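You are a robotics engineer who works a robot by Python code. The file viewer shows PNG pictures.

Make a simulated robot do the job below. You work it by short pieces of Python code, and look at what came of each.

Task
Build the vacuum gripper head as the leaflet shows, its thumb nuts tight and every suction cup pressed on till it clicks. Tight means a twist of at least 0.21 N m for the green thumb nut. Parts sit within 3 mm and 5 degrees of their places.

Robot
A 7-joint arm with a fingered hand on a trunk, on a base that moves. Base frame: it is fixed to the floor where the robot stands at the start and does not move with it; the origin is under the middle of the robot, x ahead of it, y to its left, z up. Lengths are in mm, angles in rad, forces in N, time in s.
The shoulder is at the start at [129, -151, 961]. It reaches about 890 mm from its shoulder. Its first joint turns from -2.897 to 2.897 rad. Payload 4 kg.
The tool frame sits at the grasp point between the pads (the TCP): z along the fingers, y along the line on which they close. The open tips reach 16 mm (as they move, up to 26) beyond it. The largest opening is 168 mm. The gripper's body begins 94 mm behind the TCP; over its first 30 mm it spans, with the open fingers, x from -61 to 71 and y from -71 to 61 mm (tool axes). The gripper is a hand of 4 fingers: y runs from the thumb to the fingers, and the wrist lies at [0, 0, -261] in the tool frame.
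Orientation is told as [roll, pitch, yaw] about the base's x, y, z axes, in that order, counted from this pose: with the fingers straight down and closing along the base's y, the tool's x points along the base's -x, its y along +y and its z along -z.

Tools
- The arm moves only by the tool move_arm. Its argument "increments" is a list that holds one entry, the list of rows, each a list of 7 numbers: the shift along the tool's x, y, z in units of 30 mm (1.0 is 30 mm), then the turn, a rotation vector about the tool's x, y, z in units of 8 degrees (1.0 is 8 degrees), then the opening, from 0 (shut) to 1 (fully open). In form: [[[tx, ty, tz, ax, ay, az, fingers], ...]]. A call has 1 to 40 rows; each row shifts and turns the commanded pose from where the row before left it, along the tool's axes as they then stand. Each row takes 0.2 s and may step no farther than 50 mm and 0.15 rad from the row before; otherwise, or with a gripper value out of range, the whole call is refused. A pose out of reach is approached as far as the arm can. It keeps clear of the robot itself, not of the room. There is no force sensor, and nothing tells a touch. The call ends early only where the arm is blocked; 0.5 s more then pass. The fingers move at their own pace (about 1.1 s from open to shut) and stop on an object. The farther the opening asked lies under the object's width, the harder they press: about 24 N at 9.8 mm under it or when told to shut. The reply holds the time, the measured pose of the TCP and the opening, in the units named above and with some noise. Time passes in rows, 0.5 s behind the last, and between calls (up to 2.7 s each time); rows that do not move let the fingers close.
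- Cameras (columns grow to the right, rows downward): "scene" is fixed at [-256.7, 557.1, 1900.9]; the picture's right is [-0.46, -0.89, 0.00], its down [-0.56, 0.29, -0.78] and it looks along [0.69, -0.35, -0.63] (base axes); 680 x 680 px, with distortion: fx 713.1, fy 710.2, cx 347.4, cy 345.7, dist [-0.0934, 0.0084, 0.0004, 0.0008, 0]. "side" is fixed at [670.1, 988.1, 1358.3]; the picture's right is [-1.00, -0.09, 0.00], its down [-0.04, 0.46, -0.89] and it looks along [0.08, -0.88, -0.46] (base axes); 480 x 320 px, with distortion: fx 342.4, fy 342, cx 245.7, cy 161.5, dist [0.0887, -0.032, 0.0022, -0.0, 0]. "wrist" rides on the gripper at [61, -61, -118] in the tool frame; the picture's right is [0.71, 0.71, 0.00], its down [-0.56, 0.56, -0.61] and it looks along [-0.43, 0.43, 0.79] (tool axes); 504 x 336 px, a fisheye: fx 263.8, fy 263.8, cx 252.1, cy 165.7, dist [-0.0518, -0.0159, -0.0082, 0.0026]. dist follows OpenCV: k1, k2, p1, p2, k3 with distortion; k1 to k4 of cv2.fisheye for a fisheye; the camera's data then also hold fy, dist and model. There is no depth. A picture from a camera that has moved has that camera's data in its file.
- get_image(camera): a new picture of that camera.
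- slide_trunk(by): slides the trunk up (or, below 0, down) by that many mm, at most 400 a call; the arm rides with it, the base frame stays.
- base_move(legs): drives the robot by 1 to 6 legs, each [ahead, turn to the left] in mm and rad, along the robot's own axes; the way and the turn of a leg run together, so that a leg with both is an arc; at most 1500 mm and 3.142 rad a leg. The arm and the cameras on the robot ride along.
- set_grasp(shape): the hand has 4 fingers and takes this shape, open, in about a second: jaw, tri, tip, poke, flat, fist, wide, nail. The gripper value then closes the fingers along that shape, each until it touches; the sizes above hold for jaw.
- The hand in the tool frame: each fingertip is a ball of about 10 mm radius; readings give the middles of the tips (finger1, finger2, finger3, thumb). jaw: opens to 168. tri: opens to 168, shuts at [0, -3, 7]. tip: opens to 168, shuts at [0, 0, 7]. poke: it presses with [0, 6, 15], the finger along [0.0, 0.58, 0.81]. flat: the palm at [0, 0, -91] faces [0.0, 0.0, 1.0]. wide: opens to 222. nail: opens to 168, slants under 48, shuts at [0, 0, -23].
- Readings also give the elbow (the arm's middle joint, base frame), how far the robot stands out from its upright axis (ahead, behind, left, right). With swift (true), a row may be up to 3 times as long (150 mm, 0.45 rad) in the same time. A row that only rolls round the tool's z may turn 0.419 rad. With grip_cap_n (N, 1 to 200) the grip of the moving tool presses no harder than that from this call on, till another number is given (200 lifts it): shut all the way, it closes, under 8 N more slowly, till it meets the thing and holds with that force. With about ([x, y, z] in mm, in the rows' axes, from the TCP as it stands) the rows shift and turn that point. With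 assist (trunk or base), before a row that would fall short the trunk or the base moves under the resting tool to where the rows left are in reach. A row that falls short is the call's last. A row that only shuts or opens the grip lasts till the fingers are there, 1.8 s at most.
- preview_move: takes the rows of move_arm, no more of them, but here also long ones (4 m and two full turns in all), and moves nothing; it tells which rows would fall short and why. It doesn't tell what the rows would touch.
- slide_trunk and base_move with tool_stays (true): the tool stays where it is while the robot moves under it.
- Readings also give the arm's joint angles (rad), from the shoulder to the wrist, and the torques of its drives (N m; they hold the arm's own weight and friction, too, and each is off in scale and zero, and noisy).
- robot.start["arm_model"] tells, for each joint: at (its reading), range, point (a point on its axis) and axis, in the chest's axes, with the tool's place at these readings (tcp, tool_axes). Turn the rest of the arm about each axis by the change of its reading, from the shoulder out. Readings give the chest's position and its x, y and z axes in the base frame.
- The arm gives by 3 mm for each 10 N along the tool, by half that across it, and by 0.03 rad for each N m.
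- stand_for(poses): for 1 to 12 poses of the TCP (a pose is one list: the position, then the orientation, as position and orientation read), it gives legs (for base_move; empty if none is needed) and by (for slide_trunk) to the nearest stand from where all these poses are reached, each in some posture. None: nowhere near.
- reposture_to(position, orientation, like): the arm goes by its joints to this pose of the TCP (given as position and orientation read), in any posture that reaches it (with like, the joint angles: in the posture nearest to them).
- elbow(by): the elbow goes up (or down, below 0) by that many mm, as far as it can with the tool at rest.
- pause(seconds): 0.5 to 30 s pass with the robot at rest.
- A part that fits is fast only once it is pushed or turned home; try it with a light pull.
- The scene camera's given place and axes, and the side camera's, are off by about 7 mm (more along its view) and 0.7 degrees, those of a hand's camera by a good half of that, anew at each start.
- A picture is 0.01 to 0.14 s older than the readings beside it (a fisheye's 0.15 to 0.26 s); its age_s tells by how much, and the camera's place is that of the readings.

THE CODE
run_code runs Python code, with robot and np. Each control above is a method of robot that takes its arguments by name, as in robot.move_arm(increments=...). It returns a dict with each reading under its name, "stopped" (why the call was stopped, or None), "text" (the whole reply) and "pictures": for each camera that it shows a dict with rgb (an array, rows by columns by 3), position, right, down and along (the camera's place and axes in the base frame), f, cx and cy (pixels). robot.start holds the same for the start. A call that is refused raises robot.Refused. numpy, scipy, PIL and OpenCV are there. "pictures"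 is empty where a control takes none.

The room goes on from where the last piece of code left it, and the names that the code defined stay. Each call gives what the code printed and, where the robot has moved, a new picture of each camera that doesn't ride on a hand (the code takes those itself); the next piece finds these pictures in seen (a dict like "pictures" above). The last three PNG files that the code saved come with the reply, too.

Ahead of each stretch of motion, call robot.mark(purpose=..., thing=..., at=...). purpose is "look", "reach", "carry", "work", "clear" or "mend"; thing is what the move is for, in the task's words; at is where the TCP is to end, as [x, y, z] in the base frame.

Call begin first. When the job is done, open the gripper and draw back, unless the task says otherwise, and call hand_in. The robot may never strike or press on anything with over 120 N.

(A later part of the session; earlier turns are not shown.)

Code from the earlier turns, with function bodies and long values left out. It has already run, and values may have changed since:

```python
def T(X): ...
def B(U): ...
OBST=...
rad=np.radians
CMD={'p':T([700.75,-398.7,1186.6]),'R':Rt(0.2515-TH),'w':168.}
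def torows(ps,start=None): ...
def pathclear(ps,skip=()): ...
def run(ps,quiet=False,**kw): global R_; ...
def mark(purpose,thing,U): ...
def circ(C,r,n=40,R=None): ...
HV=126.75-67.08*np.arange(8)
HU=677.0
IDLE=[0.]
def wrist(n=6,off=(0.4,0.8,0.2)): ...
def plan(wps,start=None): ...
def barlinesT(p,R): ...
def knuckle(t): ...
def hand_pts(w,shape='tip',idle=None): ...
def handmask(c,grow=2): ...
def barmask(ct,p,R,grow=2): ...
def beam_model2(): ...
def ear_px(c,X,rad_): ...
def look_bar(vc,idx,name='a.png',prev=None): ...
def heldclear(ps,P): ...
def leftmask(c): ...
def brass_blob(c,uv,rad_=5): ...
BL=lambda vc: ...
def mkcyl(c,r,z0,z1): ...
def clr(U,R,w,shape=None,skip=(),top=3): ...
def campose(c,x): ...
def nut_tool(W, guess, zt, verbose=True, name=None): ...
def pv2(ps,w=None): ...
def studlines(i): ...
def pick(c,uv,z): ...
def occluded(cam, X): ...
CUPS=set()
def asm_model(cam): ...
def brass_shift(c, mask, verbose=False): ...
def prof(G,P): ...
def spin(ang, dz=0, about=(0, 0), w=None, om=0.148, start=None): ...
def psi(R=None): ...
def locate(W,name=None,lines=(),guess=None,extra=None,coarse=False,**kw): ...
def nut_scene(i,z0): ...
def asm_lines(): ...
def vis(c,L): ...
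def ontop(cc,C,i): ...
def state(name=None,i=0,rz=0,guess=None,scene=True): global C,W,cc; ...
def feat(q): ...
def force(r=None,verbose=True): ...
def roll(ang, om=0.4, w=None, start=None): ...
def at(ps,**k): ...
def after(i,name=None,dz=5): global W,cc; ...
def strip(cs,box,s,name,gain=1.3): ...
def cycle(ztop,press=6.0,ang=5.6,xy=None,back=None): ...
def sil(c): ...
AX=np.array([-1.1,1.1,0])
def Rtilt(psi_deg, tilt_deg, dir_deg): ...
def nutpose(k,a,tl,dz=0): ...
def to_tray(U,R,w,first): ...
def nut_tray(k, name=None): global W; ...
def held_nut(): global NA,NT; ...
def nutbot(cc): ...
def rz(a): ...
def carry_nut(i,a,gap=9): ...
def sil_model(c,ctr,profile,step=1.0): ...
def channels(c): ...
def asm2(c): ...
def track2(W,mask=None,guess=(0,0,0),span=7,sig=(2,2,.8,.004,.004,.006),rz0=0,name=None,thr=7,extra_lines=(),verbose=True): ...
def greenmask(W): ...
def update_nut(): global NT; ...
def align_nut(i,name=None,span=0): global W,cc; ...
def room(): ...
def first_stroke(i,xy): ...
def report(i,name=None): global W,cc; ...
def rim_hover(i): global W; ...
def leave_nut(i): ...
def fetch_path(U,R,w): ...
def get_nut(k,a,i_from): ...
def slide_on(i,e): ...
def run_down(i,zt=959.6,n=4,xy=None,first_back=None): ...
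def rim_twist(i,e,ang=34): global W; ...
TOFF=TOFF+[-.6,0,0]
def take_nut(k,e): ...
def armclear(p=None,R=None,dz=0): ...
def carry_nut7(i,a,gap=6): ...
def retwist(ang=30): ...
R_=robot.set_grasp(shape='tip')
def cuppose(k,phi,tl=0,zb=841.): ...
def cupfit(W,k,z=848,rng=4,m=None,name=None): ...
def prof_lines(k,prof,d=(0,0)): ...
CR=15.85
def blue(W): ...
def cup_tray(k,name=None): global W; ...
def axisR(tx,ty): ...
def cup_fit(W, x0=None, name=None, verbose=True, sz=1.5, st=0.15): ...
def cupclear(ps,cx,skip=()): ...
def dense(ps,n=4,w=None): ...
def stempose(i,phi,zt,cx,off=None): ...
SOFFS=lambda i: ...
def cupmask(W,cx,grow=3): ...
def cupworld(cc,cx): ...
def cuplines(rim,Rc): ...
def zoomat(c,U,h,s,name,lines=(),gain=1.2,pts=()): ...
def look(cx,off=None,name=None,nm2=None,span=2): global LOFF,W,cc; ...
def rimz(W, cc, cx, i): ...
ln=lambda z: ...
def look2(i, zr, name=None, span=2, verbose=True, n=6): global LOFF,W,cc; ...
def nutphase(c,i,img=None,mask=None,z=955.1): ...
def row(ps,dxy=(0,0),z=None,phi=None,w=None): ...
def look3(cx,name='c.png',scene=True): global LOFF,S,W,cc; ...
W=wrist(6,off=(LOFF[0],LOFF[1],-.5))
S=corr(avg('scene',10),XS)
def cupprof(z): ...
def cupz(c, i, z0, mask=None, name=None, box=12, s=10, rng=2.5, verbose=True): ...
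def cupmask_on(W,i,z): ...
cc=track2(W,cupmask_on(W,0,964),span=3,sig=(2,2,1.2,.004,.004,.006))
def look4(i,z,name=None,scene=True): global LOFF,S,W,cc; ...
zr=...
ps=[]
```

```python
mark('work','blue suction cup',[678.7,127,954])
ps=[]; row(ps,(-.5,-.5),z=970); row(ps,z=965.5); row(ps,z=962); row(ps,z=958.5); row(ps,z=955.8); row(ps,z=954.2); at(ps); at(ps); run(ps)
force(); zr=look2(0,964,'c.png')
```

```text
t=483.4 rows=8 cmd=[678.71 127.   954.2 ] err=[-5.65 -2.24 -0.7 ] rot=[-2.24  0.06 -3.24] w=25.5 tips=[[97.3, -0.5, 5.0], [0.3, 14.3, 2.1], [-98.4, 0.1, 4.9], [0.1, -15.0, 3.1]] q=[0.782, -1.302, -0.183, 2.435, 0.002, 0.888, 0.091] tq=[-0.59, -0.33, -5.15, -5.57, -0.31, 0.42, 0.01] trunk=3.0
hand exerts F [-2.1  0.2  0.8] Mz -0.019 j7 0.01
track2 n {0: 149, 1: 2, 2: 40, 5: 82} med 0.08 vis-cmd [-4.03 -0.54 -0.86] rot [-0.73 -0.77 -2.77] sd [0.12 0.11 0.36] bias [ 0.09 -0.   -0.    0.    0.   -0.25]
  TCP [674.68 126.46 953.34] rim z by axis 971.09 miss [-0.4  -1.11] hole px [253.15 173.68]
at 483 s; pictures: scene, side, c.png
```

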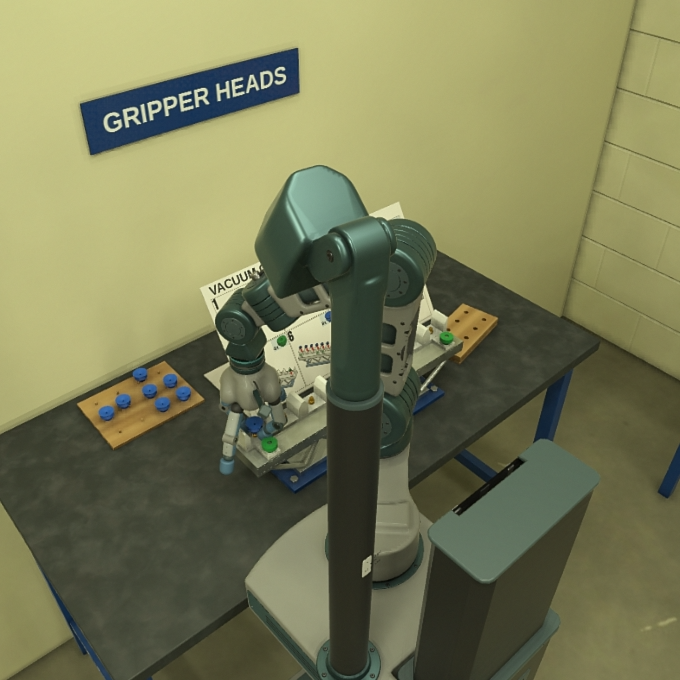

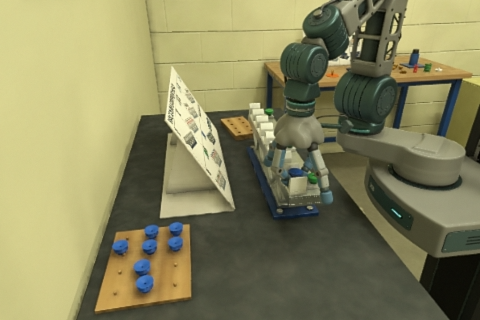

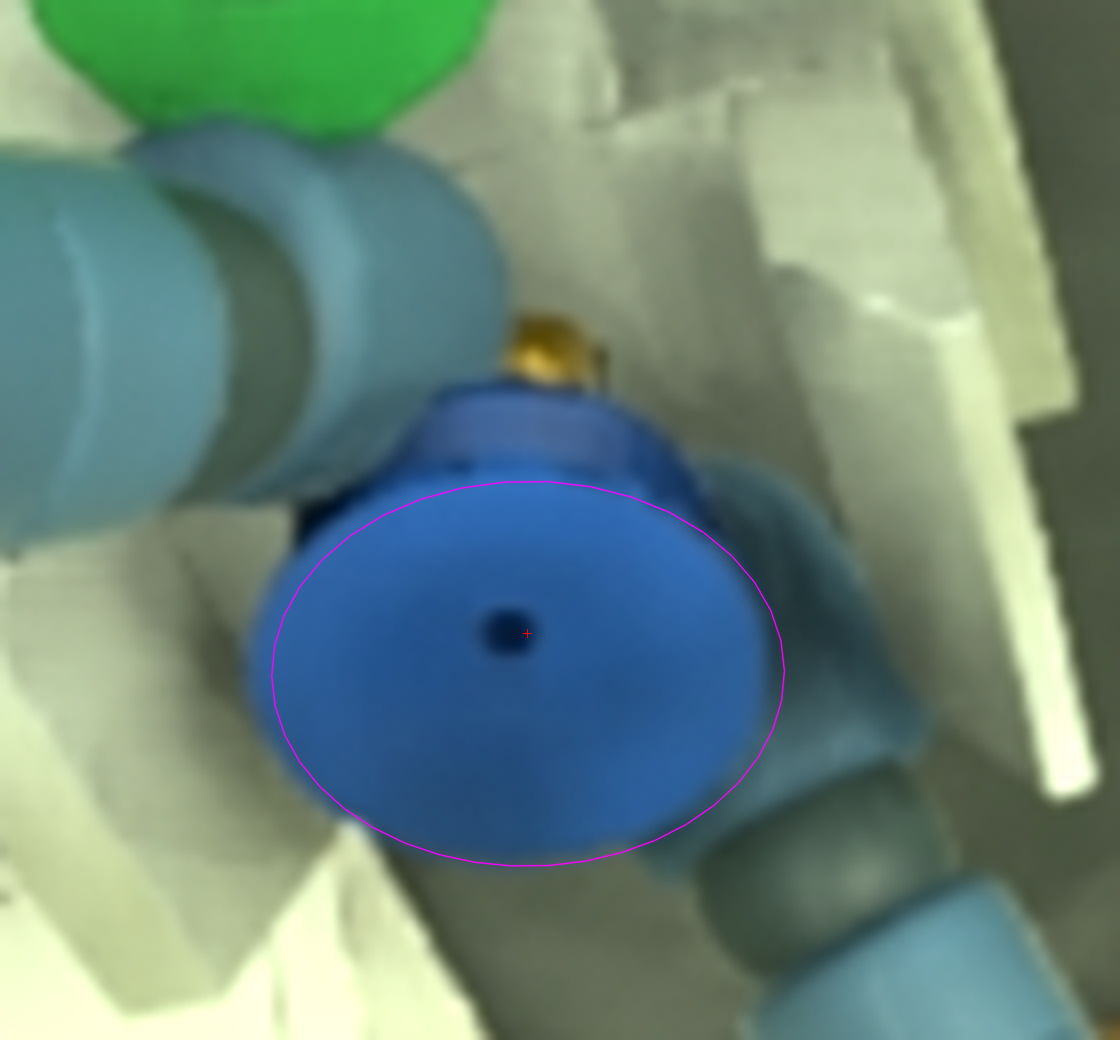

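```python
cx,rim,base=look3(np.array([-.4,1.,-18,0,0]))
```

```text
track2 n {0: 149, 1: 2, 2: 40, 5: 82} med 0.07 vis-cmd [-4.02 -0.55 -0.88] rot [-0.81 -0.75 -2.76] sd [0.12 0.11 0.36] bias [ 0.09 -0.01 -0.01  0.    0.   -0.25]
cup rim [ -1.26   0.9  -18.13] tilt deg [-1.9  0.3] sd [0.36 0.34 0.58] [0.8 0.8] n 76 med 0.32 hole res [ 0.02 -0.2 ]
  TCP [674.69 126.46 953.32] rim [676.03 125.7  971.45] base [676.65 126.1  949.46] axis [ 0.03  0.02 -1.  ]
  hole tri [675.97 125.86 966.47] fit [676.18 125.8  966.1 ]
at 483 s; pictures: c.png, s.png
```

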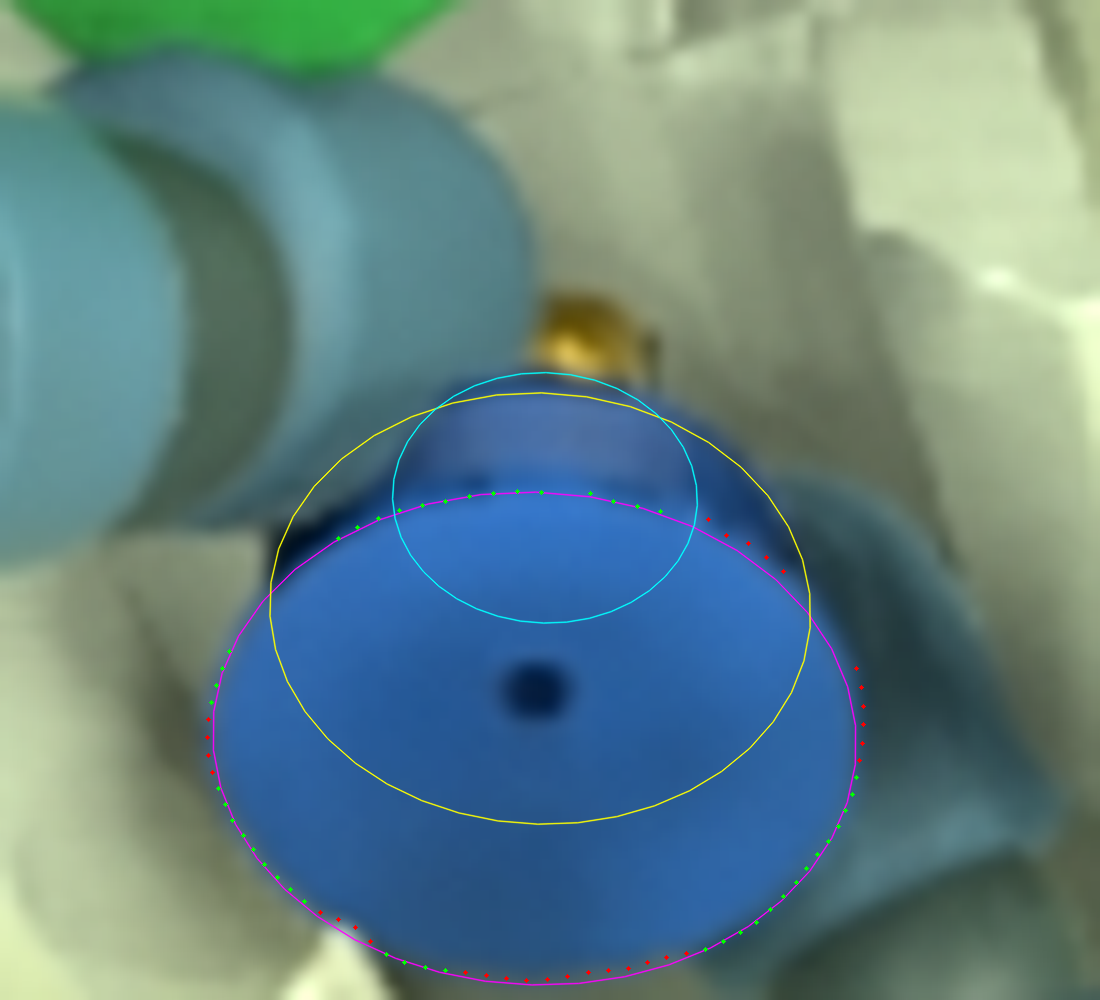

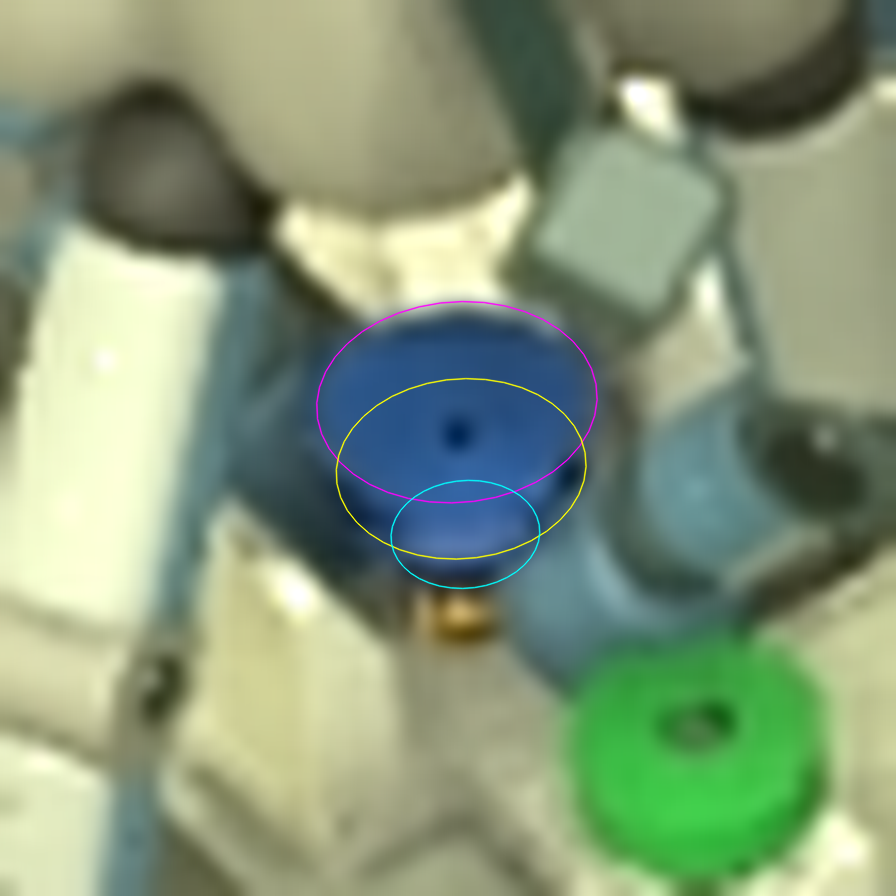

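```python
mark('mend','blue suction cup',[679.5,127.7,952.8])
ps=[]; row(ps,(.7,.7),z=954,phi=28); row(ps,z=952.5,phi=30); row(ps,z=950.6); at(ps); at(ps); run(ps); force(); zr=look2(0,969.5,'c.png')
if zr<970.3:
    ps=[]; row(ps,z=952.3); row(ps,z=952.8,w=40); at(ps); at(ps); run(ps); force(); zr=look2(0,969.5,'c2.png')
```

```text
t=484.4 rows=5 cmd=[679.41 127.7  950.6 ] err=[-4.42 -1.06  1.3 ] rot=[ -3.22   1.62 -14.51] w=25.5 tips=[[97.3, -0.5, 5.0], [0.0, 14.4, 2.5], [-98.4, 0.1, 4.9], [0.1, -15.0, 3.1]] q=[0.784, -1.302, -0.171, 2.429, -0.002, 0.887, 0.012] tq=[-1.55, -0.33, -3.76, -4.49, -0.78, -0.4, -0.17] trunk=3.0
hand exerts F [-0.   2.8 -8.3] Mz 0.159 j7 -0.17
track2 n {0: 150, 1: 1, 2: 40, 4: 8, 5: 84} med 0.09 vis-cmd [-4.55 -1.01  1.58] rot [ -0.95   0.29 -11.79] sd [0.13 0.1  0.38] bias [ 0.06  0.03  0.02 -0.    0.11 -0.28]
  TCP [674.86 126.69 952.18] rim z by axis 969.77 miss [-0.28 -1.  ] hole px [252.55 173.41]
t=486.3 rows=4 cmd=[679.41 127.7  952.8 ] err=[-3.88 -0.58  0.6 ] rot=[ -3.08   7.45 -15.5 ] w=39.3 tips=[[118.8, 0.6, -7.6], [-0.2, 21.5, 4.1], [-118.6, 0.2, -7.9], [-0.5, -26.2, 5.3]] q=[0.784, -1.299, -0.171, 2.424, -0.003, 0.895, 0.012] tq=[-1.41, -0.1, -4.81, -5.71, -0.44, -0.21, -0.16] trunk=3.0
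hand exerts F [ 0.   1.4 -2.8] Mz 0.15 j7 -0.16
track2 n {0: 146, 1: 1, 2: 40, 4: 5, 5: 77} med 0.08 vis-cmd [-4.04 -0.99  0.72] rot [ -2.3    1.15 -10.75] sd [0.12 0.1  0.37] bias [ 0.06  0.03 -0.   -0.   -0.09 -0.26]
  TCP [675.37 126.72 953.52] rim z by axis 970.29 miss [-0.11 -0.39] hole px [253.46 171.65]
at 486 s; pictures: scene, side, c.png, c2.png
```

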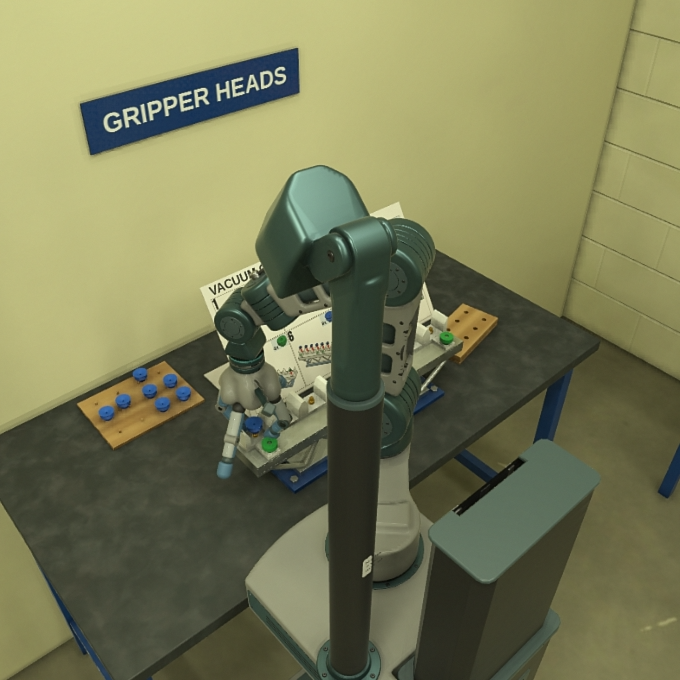

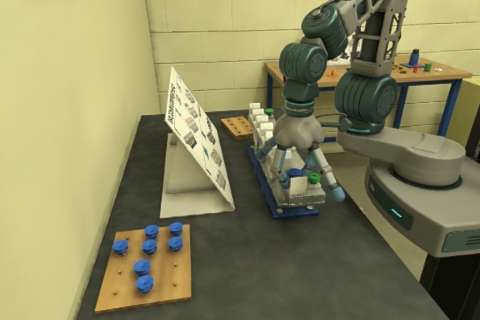

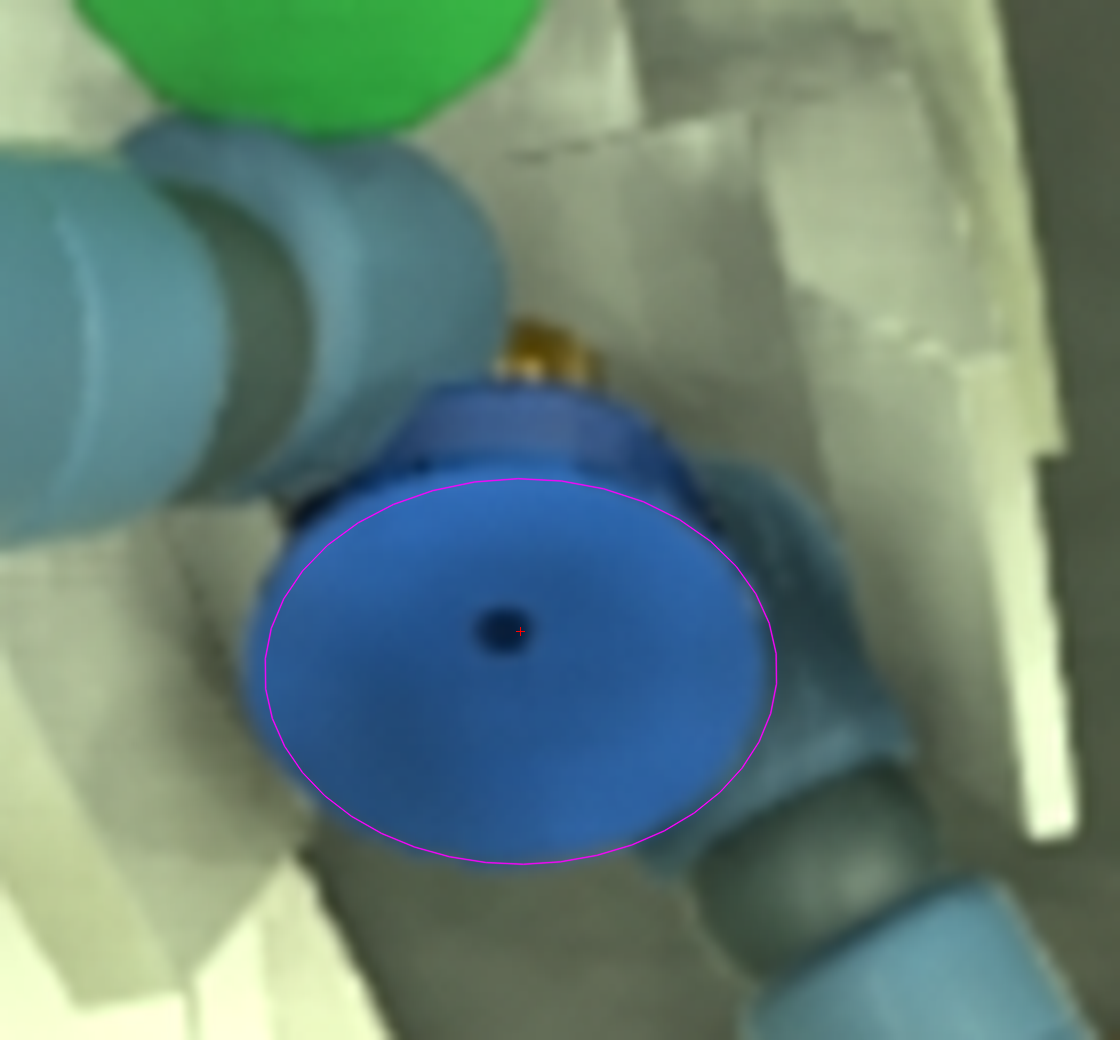

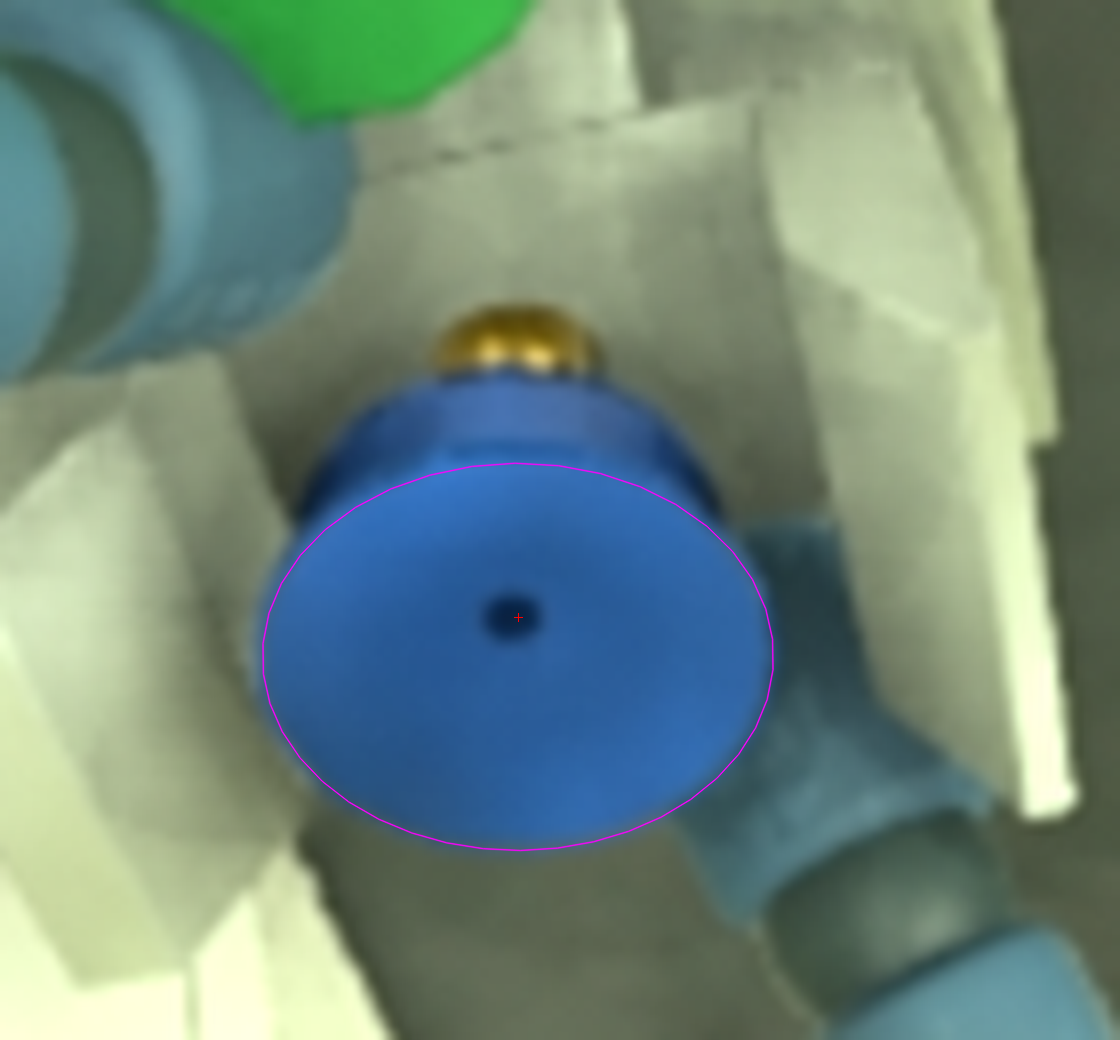

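```python
ps=[]; row(ps,(.1,-.3),z=953.8,phi=28); row(ps,z=955.3,phi=27.5); row(ps,z=957); at(ps); at(ps); run(ps); force(); zr=look2(0,970.3,'c.png')
```

```text
t=487.5 rows=5 cmd=[679.51 127.4  957.  ] err=[-3.34 -1.38 -0.5 ] rot=[-2.7   0.85 -1.87] w=40.5 tips=[[124.3, 0.7, -11.4], [0.8, 28.9, 5.8], [-122.9, 0.1, -11.9], [0.5, -29.8, 6.5]] q=[0.778, -1.3, -0.183, 2.424, 0.003, 0.902, 0.045] tq=[-0.7, -0.29, -5.45, -6.06, -0.6, 0.05, 0.09] trunk=3.0
hand exerts F [-1.6  2.   0.6] Mz -0.1 j7 0.09
track2 n {0: 147, 1: 1, 2: 40, 5: 77} med 0.06 vis-cmd [-3.81 -0.34 -0.97] rot [-1.8  -0.51 -2.65] sd [0.12 0.11 0.41] bias [ 0.08  0.02  0.04  0.    0.   -0.25]
  TCP [675.7  127.06 956.03] rim z by axis 970.41 miss [-0.07 -0.23] hole px [253.08 168.37]
at 488 s; pictures: scene, side, c.png
```

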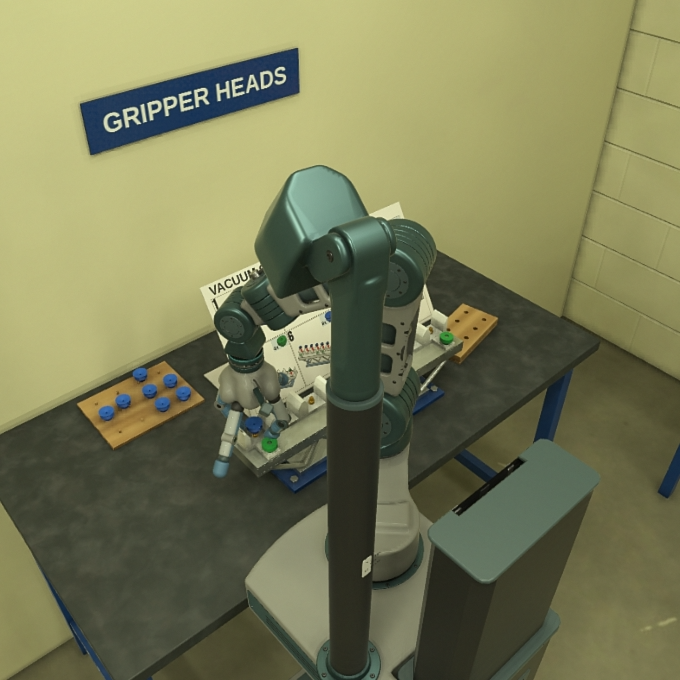

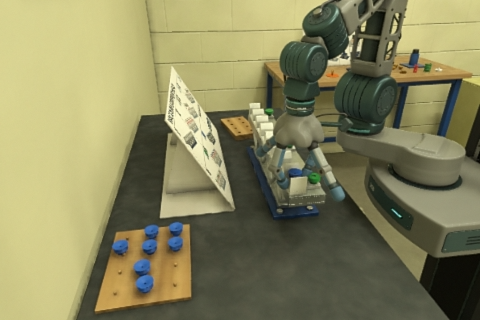

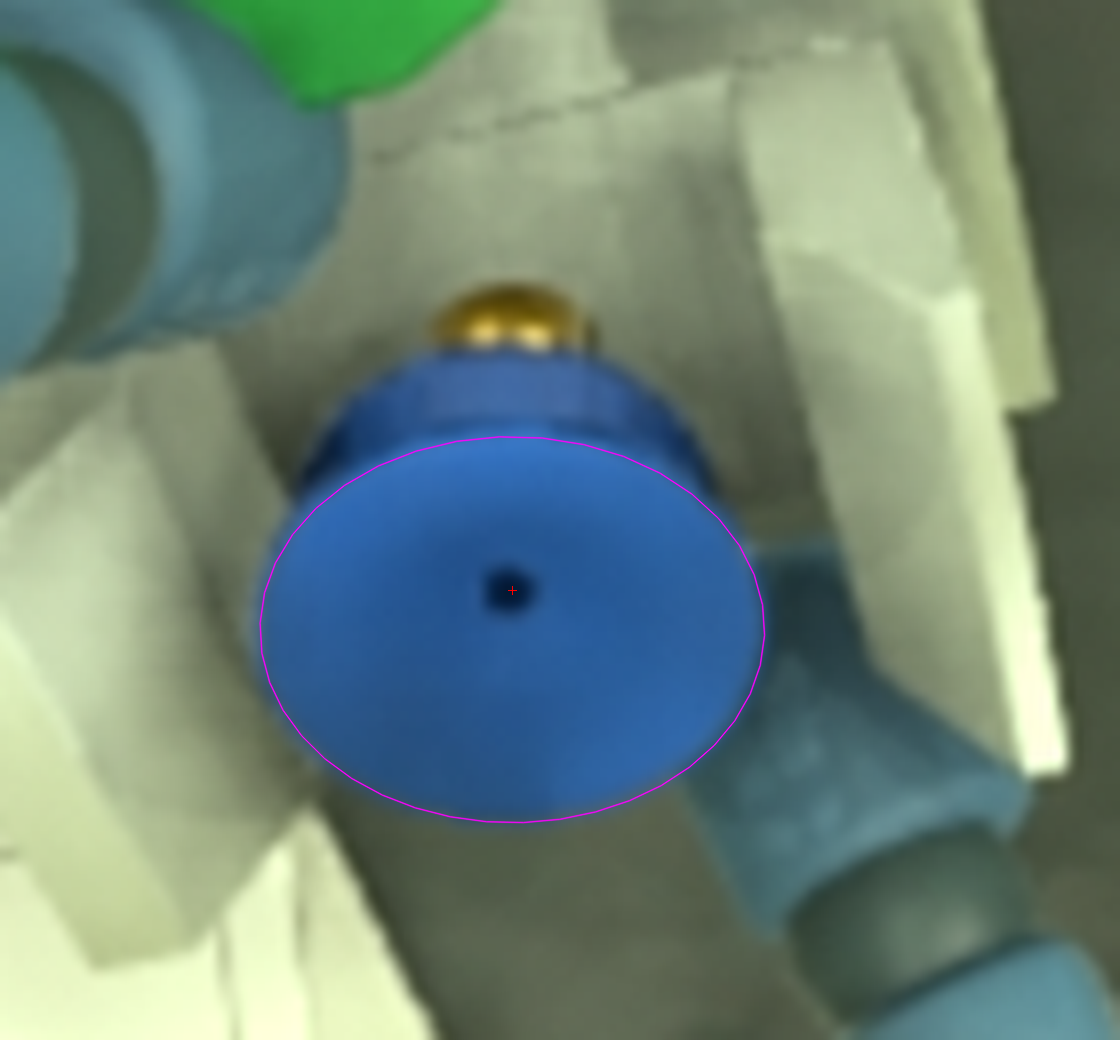

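```python
mark('mend','blue suction cup',[678.8,127.3,992])
ps=[]; row(ps,z=961); row(ps,z=967); row(ps,(-.2,0),z=976,phi=26); row(ps,(-.3,-.1),z=987,phi=25); row(ps,(-.2,0),z=994); row(ps,z=995,w=20); row(ps,z=994,w=0); row(ps,z=992); at(ps); at(ps)
run(ps); F,zz=look4(0,970,'c.png'); print('tip centre',cc['U']+cc['RT']@(AX+[0,(R_['fingertips'][1][1]+R_['fingertips'][3][1])/2,7]))
zoomat(S,[HU,HV[0],960],28,16,'s.png',[circ(B([HU,HV[0],970.8]),CR)],gain=1.5)
```

```text
t=491.8 rows=10 cmd=[678.81 127.3  992.  ] err=[-4.58 -1.19 -0.6 ] rot=[-2.72 -1.27 -0.24] w=0.0 tips=[[108.3, 0.1, -1.4], [-0.1, 6.7, 6.0], [-109.5, -0.5, -1.1], [-0.5, -6.8, 6.8]] q=[0.864, -1.401, -0.206, 2.311, 0.005, 1.037, 0.101] tq=[-0.3, 0.19, -5.38, -6.41, -0.03, 0.04, -0.02] trunk=3.0
hand exerts F [-0.1 -0.4 -0.2] Mz 0.01 j7 -0.02
  cmd z 992.0 TCP [674.48 127.09 991.09] read z 991.4 tips [-0.1, 6.7, 6.0] [-0.5, -6.8, 6.8] w 0.0
  cup 0 outline z 969.15 n 32 up/down [np.float64(967.86), np.float64(969.16)]
  cup 0 outline z 971.51 n 42 up/down [None, np.float64(971.51)]
tip centre [675.91 126.52 984.1 ]
at 492 s; pictures: scene, side, c.png, s.png
```

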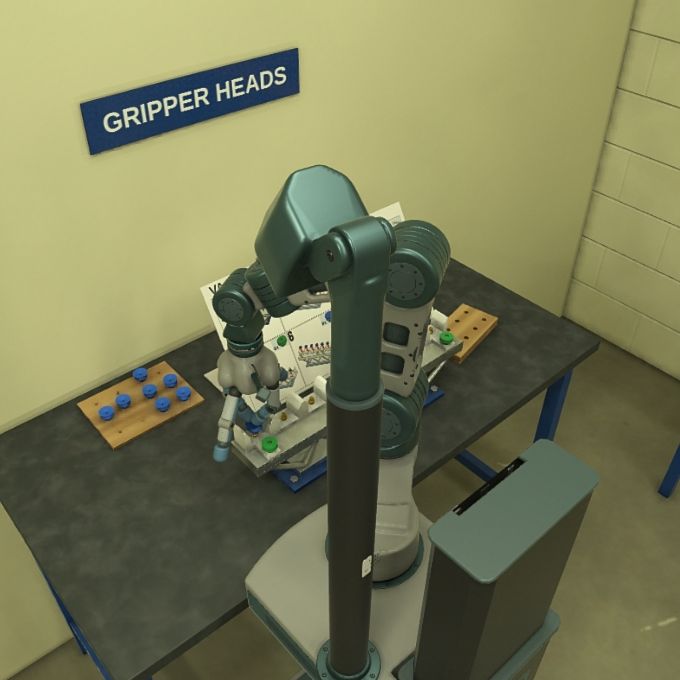

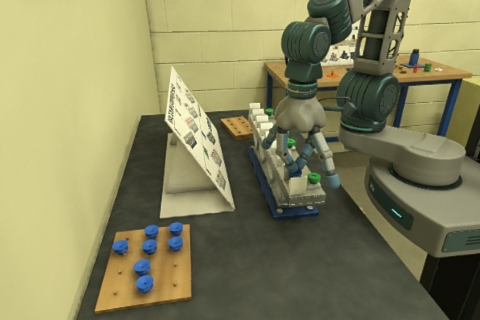

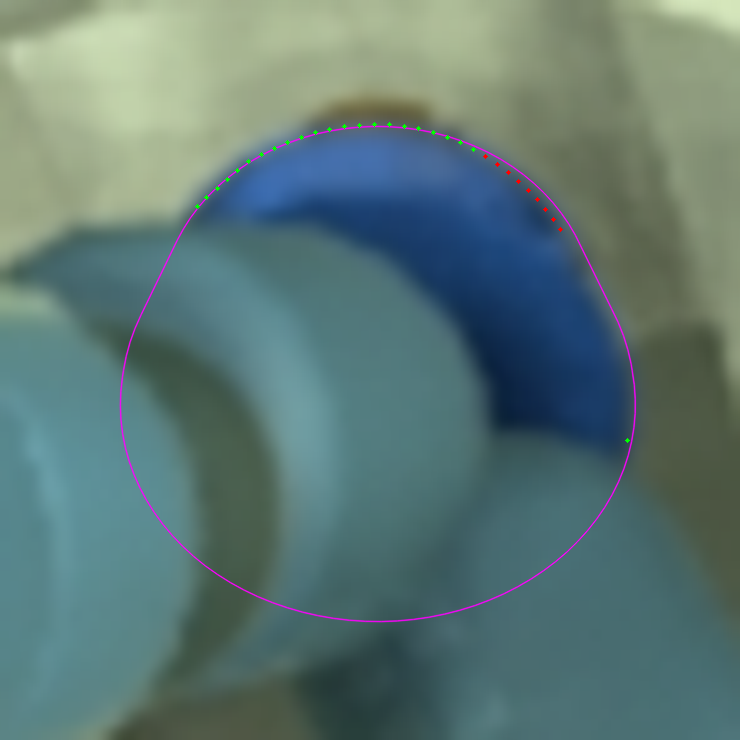

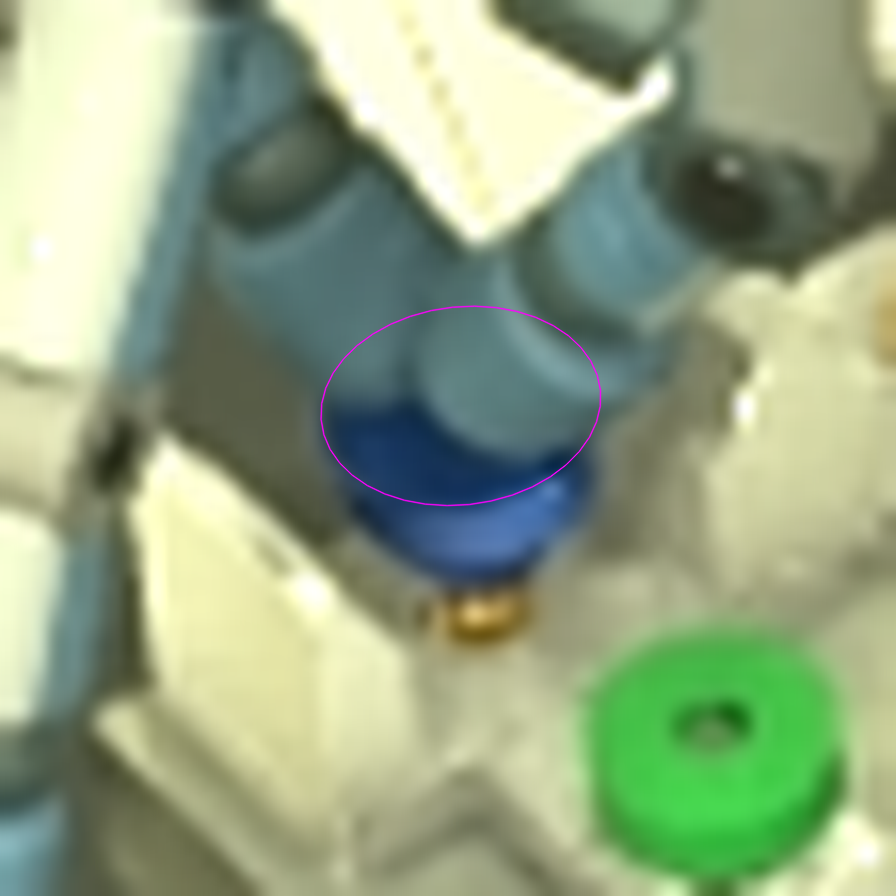

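```python
mark('work','blue suction cup',[679.5,127.5,974])
ps=[]; row(ps,(.7,.2),z=990); [row(ps,z=z) for z in (987.8,985,982,979,976,974)]; at(ps); at(ps); run(ps)
F,zz=look4(0,963.2,'c.png')
```

```text
t=493.8 rows=9 cmd=[679.51 127.5  974.  ] err=[-4.01 -0.48  8.  ] rot=[-0.61 -5.8  -0.23] w=0.0 tips=[[97.7, -0.5, 4.1], [-0.3, 6.0, 6.2], [-97.4, -0.5, 5.3], [-0.5, -6.8, 6.8]] q=[0.86, -1.398, -0.187, 2.332, 0.007, 0.991, 0.101] tq=[-1.02, -0.01, -0.26, -1.24, -0.12, -0.39, -0.02] trunk=3.0
hand exerts F [  1.2   1.  -22.2] Mz 0.01 j7 -0.02
  cmd z 974.0 TCP [675.69 127.83 980.67] read z 982.0 tips [-0.3, 6.0, 6.2] [-0.5, -6.8, 6.8] w 0.0
  cup 0 outline z 963.23 n 29 up/down [None, np.float64(963.23)]
  cup 0 outline z 965.21 n 42 up/down [None, np.float64(965.21)]
at 494 s; pictures: scene, side, c.png
```

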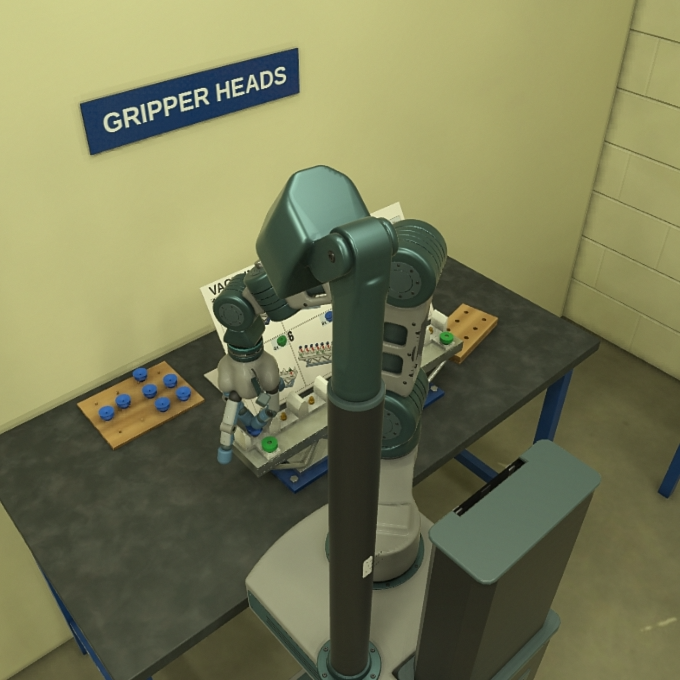

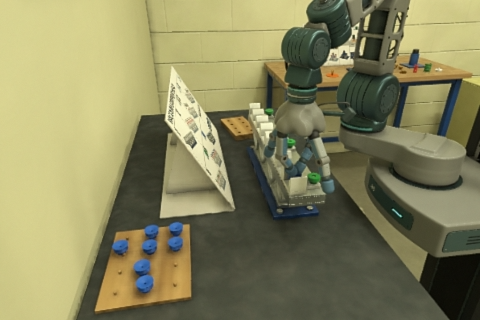

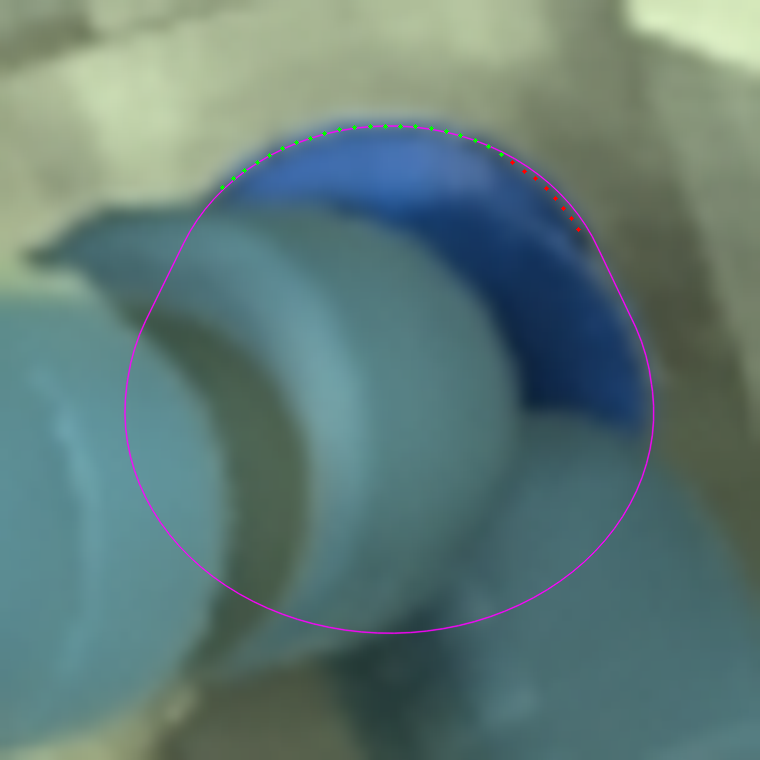

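```python
CUPP=[(15.8,963.6),(15.8,962.8),(14.2,954.3),(14.2,951.8),(8.3,941.5)]
def placed(i):
    CUPS.add(i); OBST['cup%d'%i]=mkcyl((HU,HV[i]),16,937,965)
placed(0)
def tray_options(k,phis,tl=0):
    for ph in phis:
        U,R=cuppose(k,ph,tl,841.5); IDLE[0]=0; a=clr(U,R,42,skip=(k,),top=3); IDLE[0]=1; b=clr(U,R,24,skip=(k,),top=2); print(k,ph,a,b)
tray_options('c1',(10,20,30,45,60))
def fetchpath(k,phi,tl=0,pre=None):
    U,R=cuppose(k,phi,tl,841.5); H=U-R@[0,0,30]-TOFF; p0=CMD['p'].copy(); ps0=psi(); ps1=phi-90
    wp=[dict(p=[p0[0],p0[1],1012],v=16,b=14)]
    if p0[1]<60: wp+=[dict(p=[705,max(p0[1]+40,(p0[1]+130)/2),1050],psi=rad(ps0+(ps1-ps0)*.2),b=45,w=0),dict(p=[760,165,1050],psi=rad(ps0+(ps1-ps0)*.5),b=60,w=42)]
    else: wp+=[dict(p=[715,p0[1]+35,1040],psi=rad(ps0+(ps1-ps0)*.2),b=35,w=0)]
    wp+=[dict(p=[min(H[0],1000)-55,max(H[1],195),985],R=R,b=70,w=42),dict(p=H+[0,0,28],b=20,v=40),dict(p=H,v=20)]
    ps=plan(wp); at(ps); at(ps); return ps,U
def checkpath(ps,k=None,w=None,cx=None,i0=0):
    dd=dense(ps,w=w)[i0:]; out=[]
    for idle in (0,1): IDLE[0]=idle; out.append(pathclear(dd))
    print(len(ps),'rows; clear',out,None if cx is None else cupclear(dd,cx),'|',robot.preview_move(increments=[torows(ps[:40])])['text'].split('\n')[0])
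ps,U=fetchpath('c1',30); checkpath(ps,i0=8)
for q in ps: print(q['p'].round(0),round(psi(q['R'])),q['w'],clr(q['p'],q['R'],q['w'],top=2))
```

```text
c1 10 [('tray', 4.4), ('c3', 5.7), ('c4', 16.9)] [('c3', -9.5), ('tray', 4.4)]
c1 20 [('c5', 3.1), ('tray', 4.4), ('c3', 18.3)] [('tray', 4.4), ('c3', 6.8)]
c1 30 [('c5', 2.2), ('tray', 4.4), ('c2', 18.7)] [('tray', 4.4), ('c5', 7.1)]
c1 45 [('tray', 4.4), ('c2', 10.7), ('c5', 13.1)] [('tray', 4.4), ('c2', 10.1)]
c1 60 [('c2', 2.3), ('tray', 4.4), ('wall', 6.1)] [('c2', 3.1), ('tray', 4.4)]
16 rows; clear [(16.4, 'c1', 55), (16.4, 'c1', 55)] None | every row is in reach
[680. 128. 990.] -65 0 [('cup0', 7.0), ('barL', 13.9)]
[ 680.  128. 1006.] -65 0 [('cup0', 22.9), ('barL', 23.3)]
[ 690.  138. 1021.] -65 0 [('barL', 32.2), ('cup0', 37.9)]
[ 719.  163. 1035.] -64 0 [('barL', 45.6), ('cup0', 57.9)]
[ 758.  185. 1030.] -63 7.762136241437687 [('barL', 60.8), ('cup0', 79.1)]
[ 797.  205. 1020.] -63 14.904314851457315 [('leaf', 86.6), ('barL', 88.2)]
[ 836.  225. 1011.] -62 22.04649346147692 [('leaf', 85.2), ('barL', 118.0)]
[ 875.  246. 1002.] -61 29.18867207149657 [('leaf', 102.6), ('c7', 139.0)]
[914. 266. 992.] -61 36.38203329450071 [('c7', 127.2), ('c3', 131.3)]
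[950. 279. 972.] -60 42.0 [('c3', 107.9), ('c1', 108.6)]
[979. 282. 945.] -60 42.0 [('c1', 79.0), ('c3', 80.8)]
[1003.  282.  915.] -60 42.0 [('c1', 50.5), ('c5', 55.5)]
[1011.  282.  895.] -60 42.0 [('c1', 31.6), ('c5', 35.0)]
[1011.  282.  878.] -60 42.0 [('c1', 16.4), ('c5', 20.9)]
[1011.  282.  878.] -60 42.0 [('c1', 16.4), ('c5', 20.9)]
[1011.  282.  878.] -60 42.0 [('c1', 16.4), ('c5', 20.9)]
at 494 s; pictures: scene, side
```

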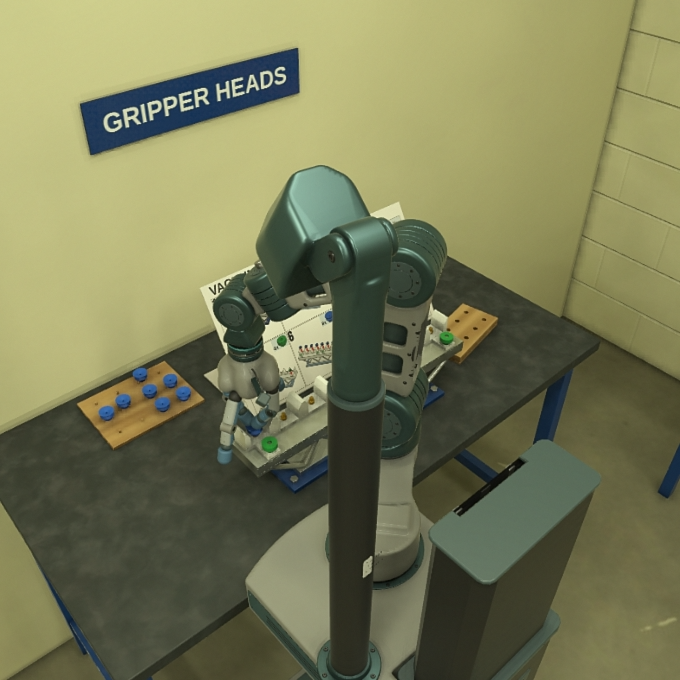

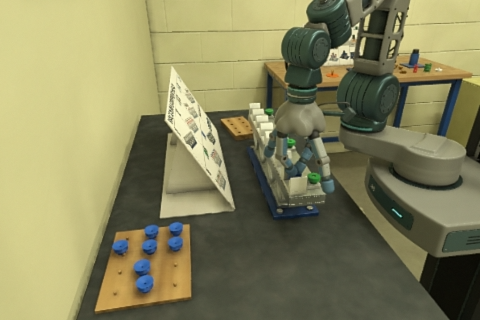

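```python
ps=[]; row(ps,z=970.3); at(ps); run(ps,quiet=True); force()
def fetch(k,phi,tl=0):
    global EE
    ps,U=fetchpath(k,phi,tl); checkpath(ps,i0=8)
    mark('clear','blue suction cup',ps[1]['p']); 
    mark('reach','blue suction cup',U); run(ps); force(); EE=cup_tray(k,'c.png'); return EE
fetch('c1',45)
```

```text
hand exerts F [  0.8   1.  -33.9] Mz -0.03 j7 0.02
17 rows; clear [(16.2, 'c1', 51), (16.2, 'c1', 51)] None | every row is in reach
t=498.4 rows=17 cmd=[1010.84  281.95  877.9 ] err=[-3.18 -2.62  0.7 ] rot=[-4.25 -1.41 -4.31] w=41.5 tips=[[123.4, -0.1, -11.9], [0.5, 30.6, 7.6], [-123.4, 0.4, -13.0], [0.1, -30.3, 7.3]] q=[0.194, -0.552, 1.03, 0.908, 0.01, 1.204, -0.428] tq=[-0.79, 0.38, -18.52, -7.04, -0.03, 0.11, -0.02] trunk=3.0
hand exerts F [-0.5 -0.1  0.2] Mz 0.004 j7 -0.02
cup - grip centre [  1.8   -0.18 -23.5 ] rim-hole (array([-0.2 , -0.29,  0.  ]), np.float64(16.16), 36)
at 498 s; pictures: scene, side, c.png
```

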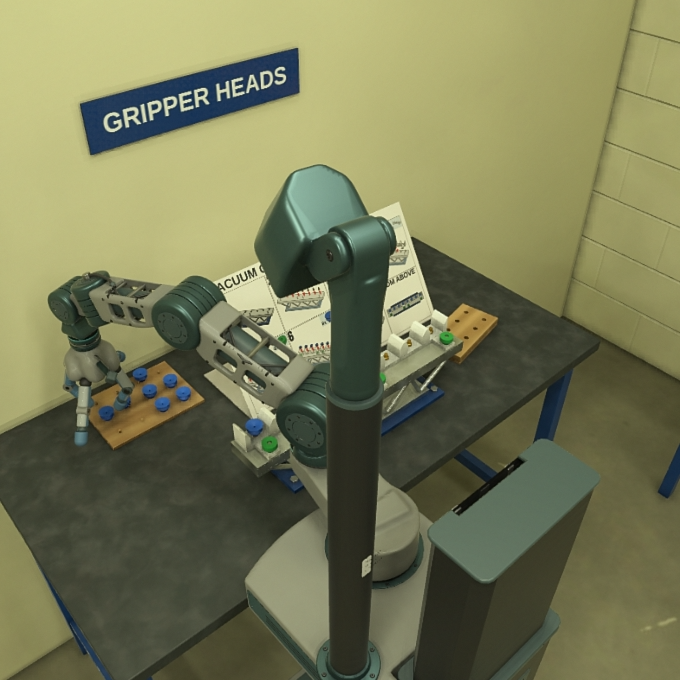

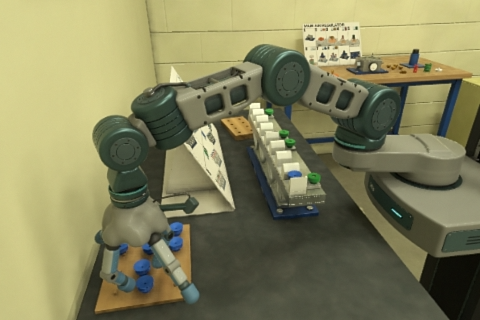

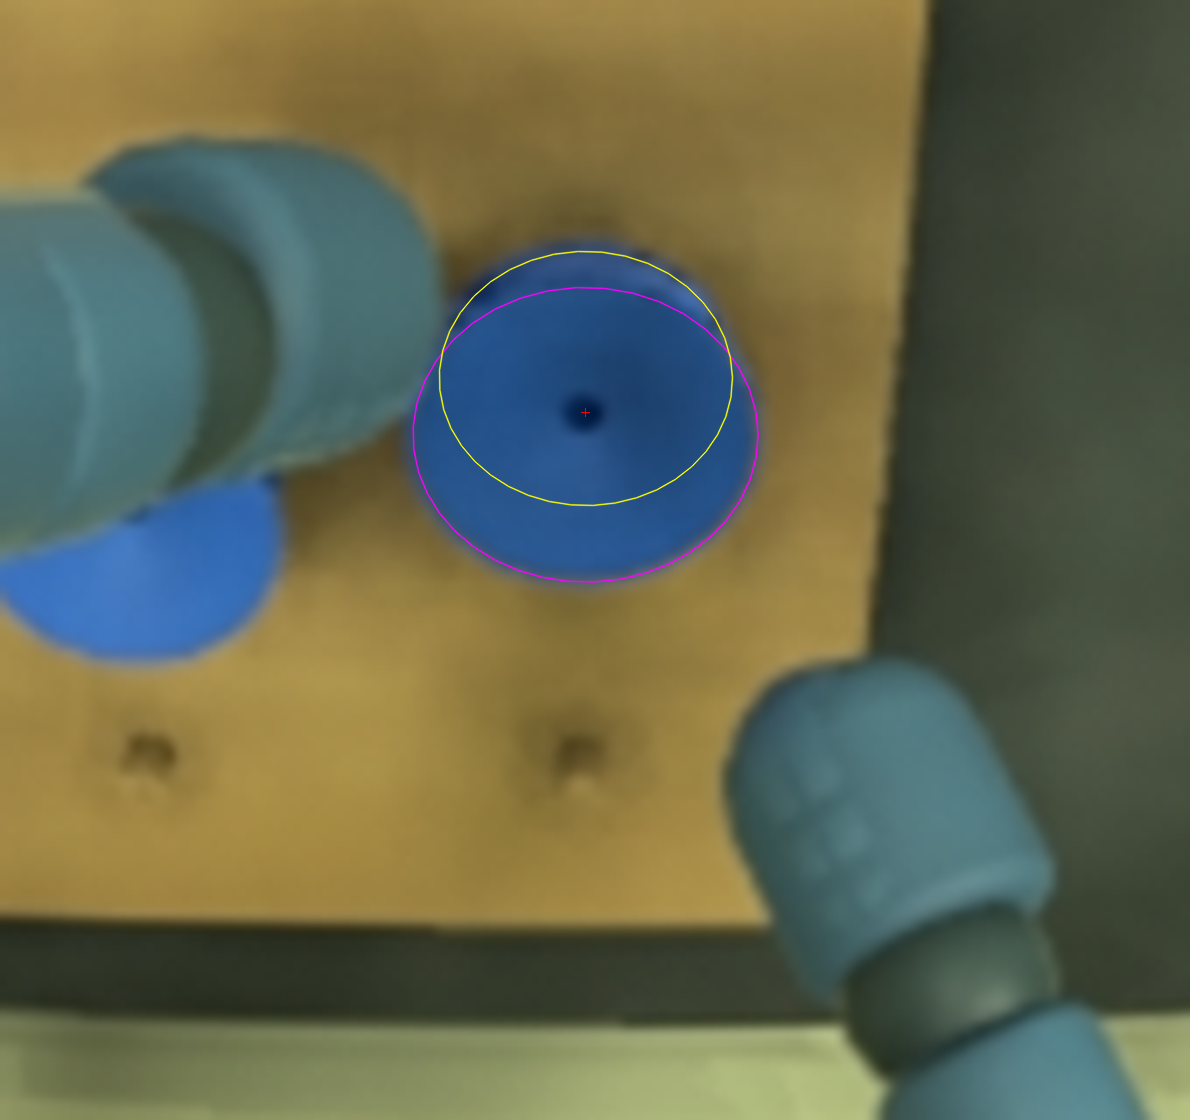

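```python
def grasp(k,e):
    global CXh,W
    n=CMD['R'][:,2]; tg=CMD['p']+e-[0,0,6.5]; mark('reach','blue suction cup',tg)
    p0=CMD['p'].copy(); ps=plan([dict(p=tg-n*20,v=12,b=5),dict(p=tg,v=11)]); at(ps,w=0); at(ps)
    run(ps,grip_cap_n=20); force(); OBST.pop(k,None)
    W=wrist(6); CXh=cup_fit(W,[-.9,2,-4.3,0,0],'c.png',sz=1.)
grasp('c1',EE)
```

```text
t=501.1 rows=5 cmd=[1012.64  281.76  847.9 ] err=[-2.34 -3.01  0.3 ] rot=[-4.25 -1.41 -4.31] w=26.1 tips=[[106.7, -0.2, 0.0], [0.6, 23.1, 5.8], [-105.8, -0.3, 1.3], [0.2, -19.9, 6.1]] q=[0.185, -0.539, 1.089, 0.904, 0.009, 1.148, -0.431] tq=[-0.81, -0.13, -18.78, -6.82, -0.11, -0.01, 0.01] trunk=3.0
hand exerts F [-0.3  0.5  0.1] Mz -0.023 j7 0.01
cup rim [ 1.74  1.83 -4.71] tilt deg [1.6 0.4] sd [0.33 0.39 0.69] [0.9 1.2] n 67 med 0.28 hole res [-0.13 -0.03]
at 501 s; pictures: scene, side, c.png
```

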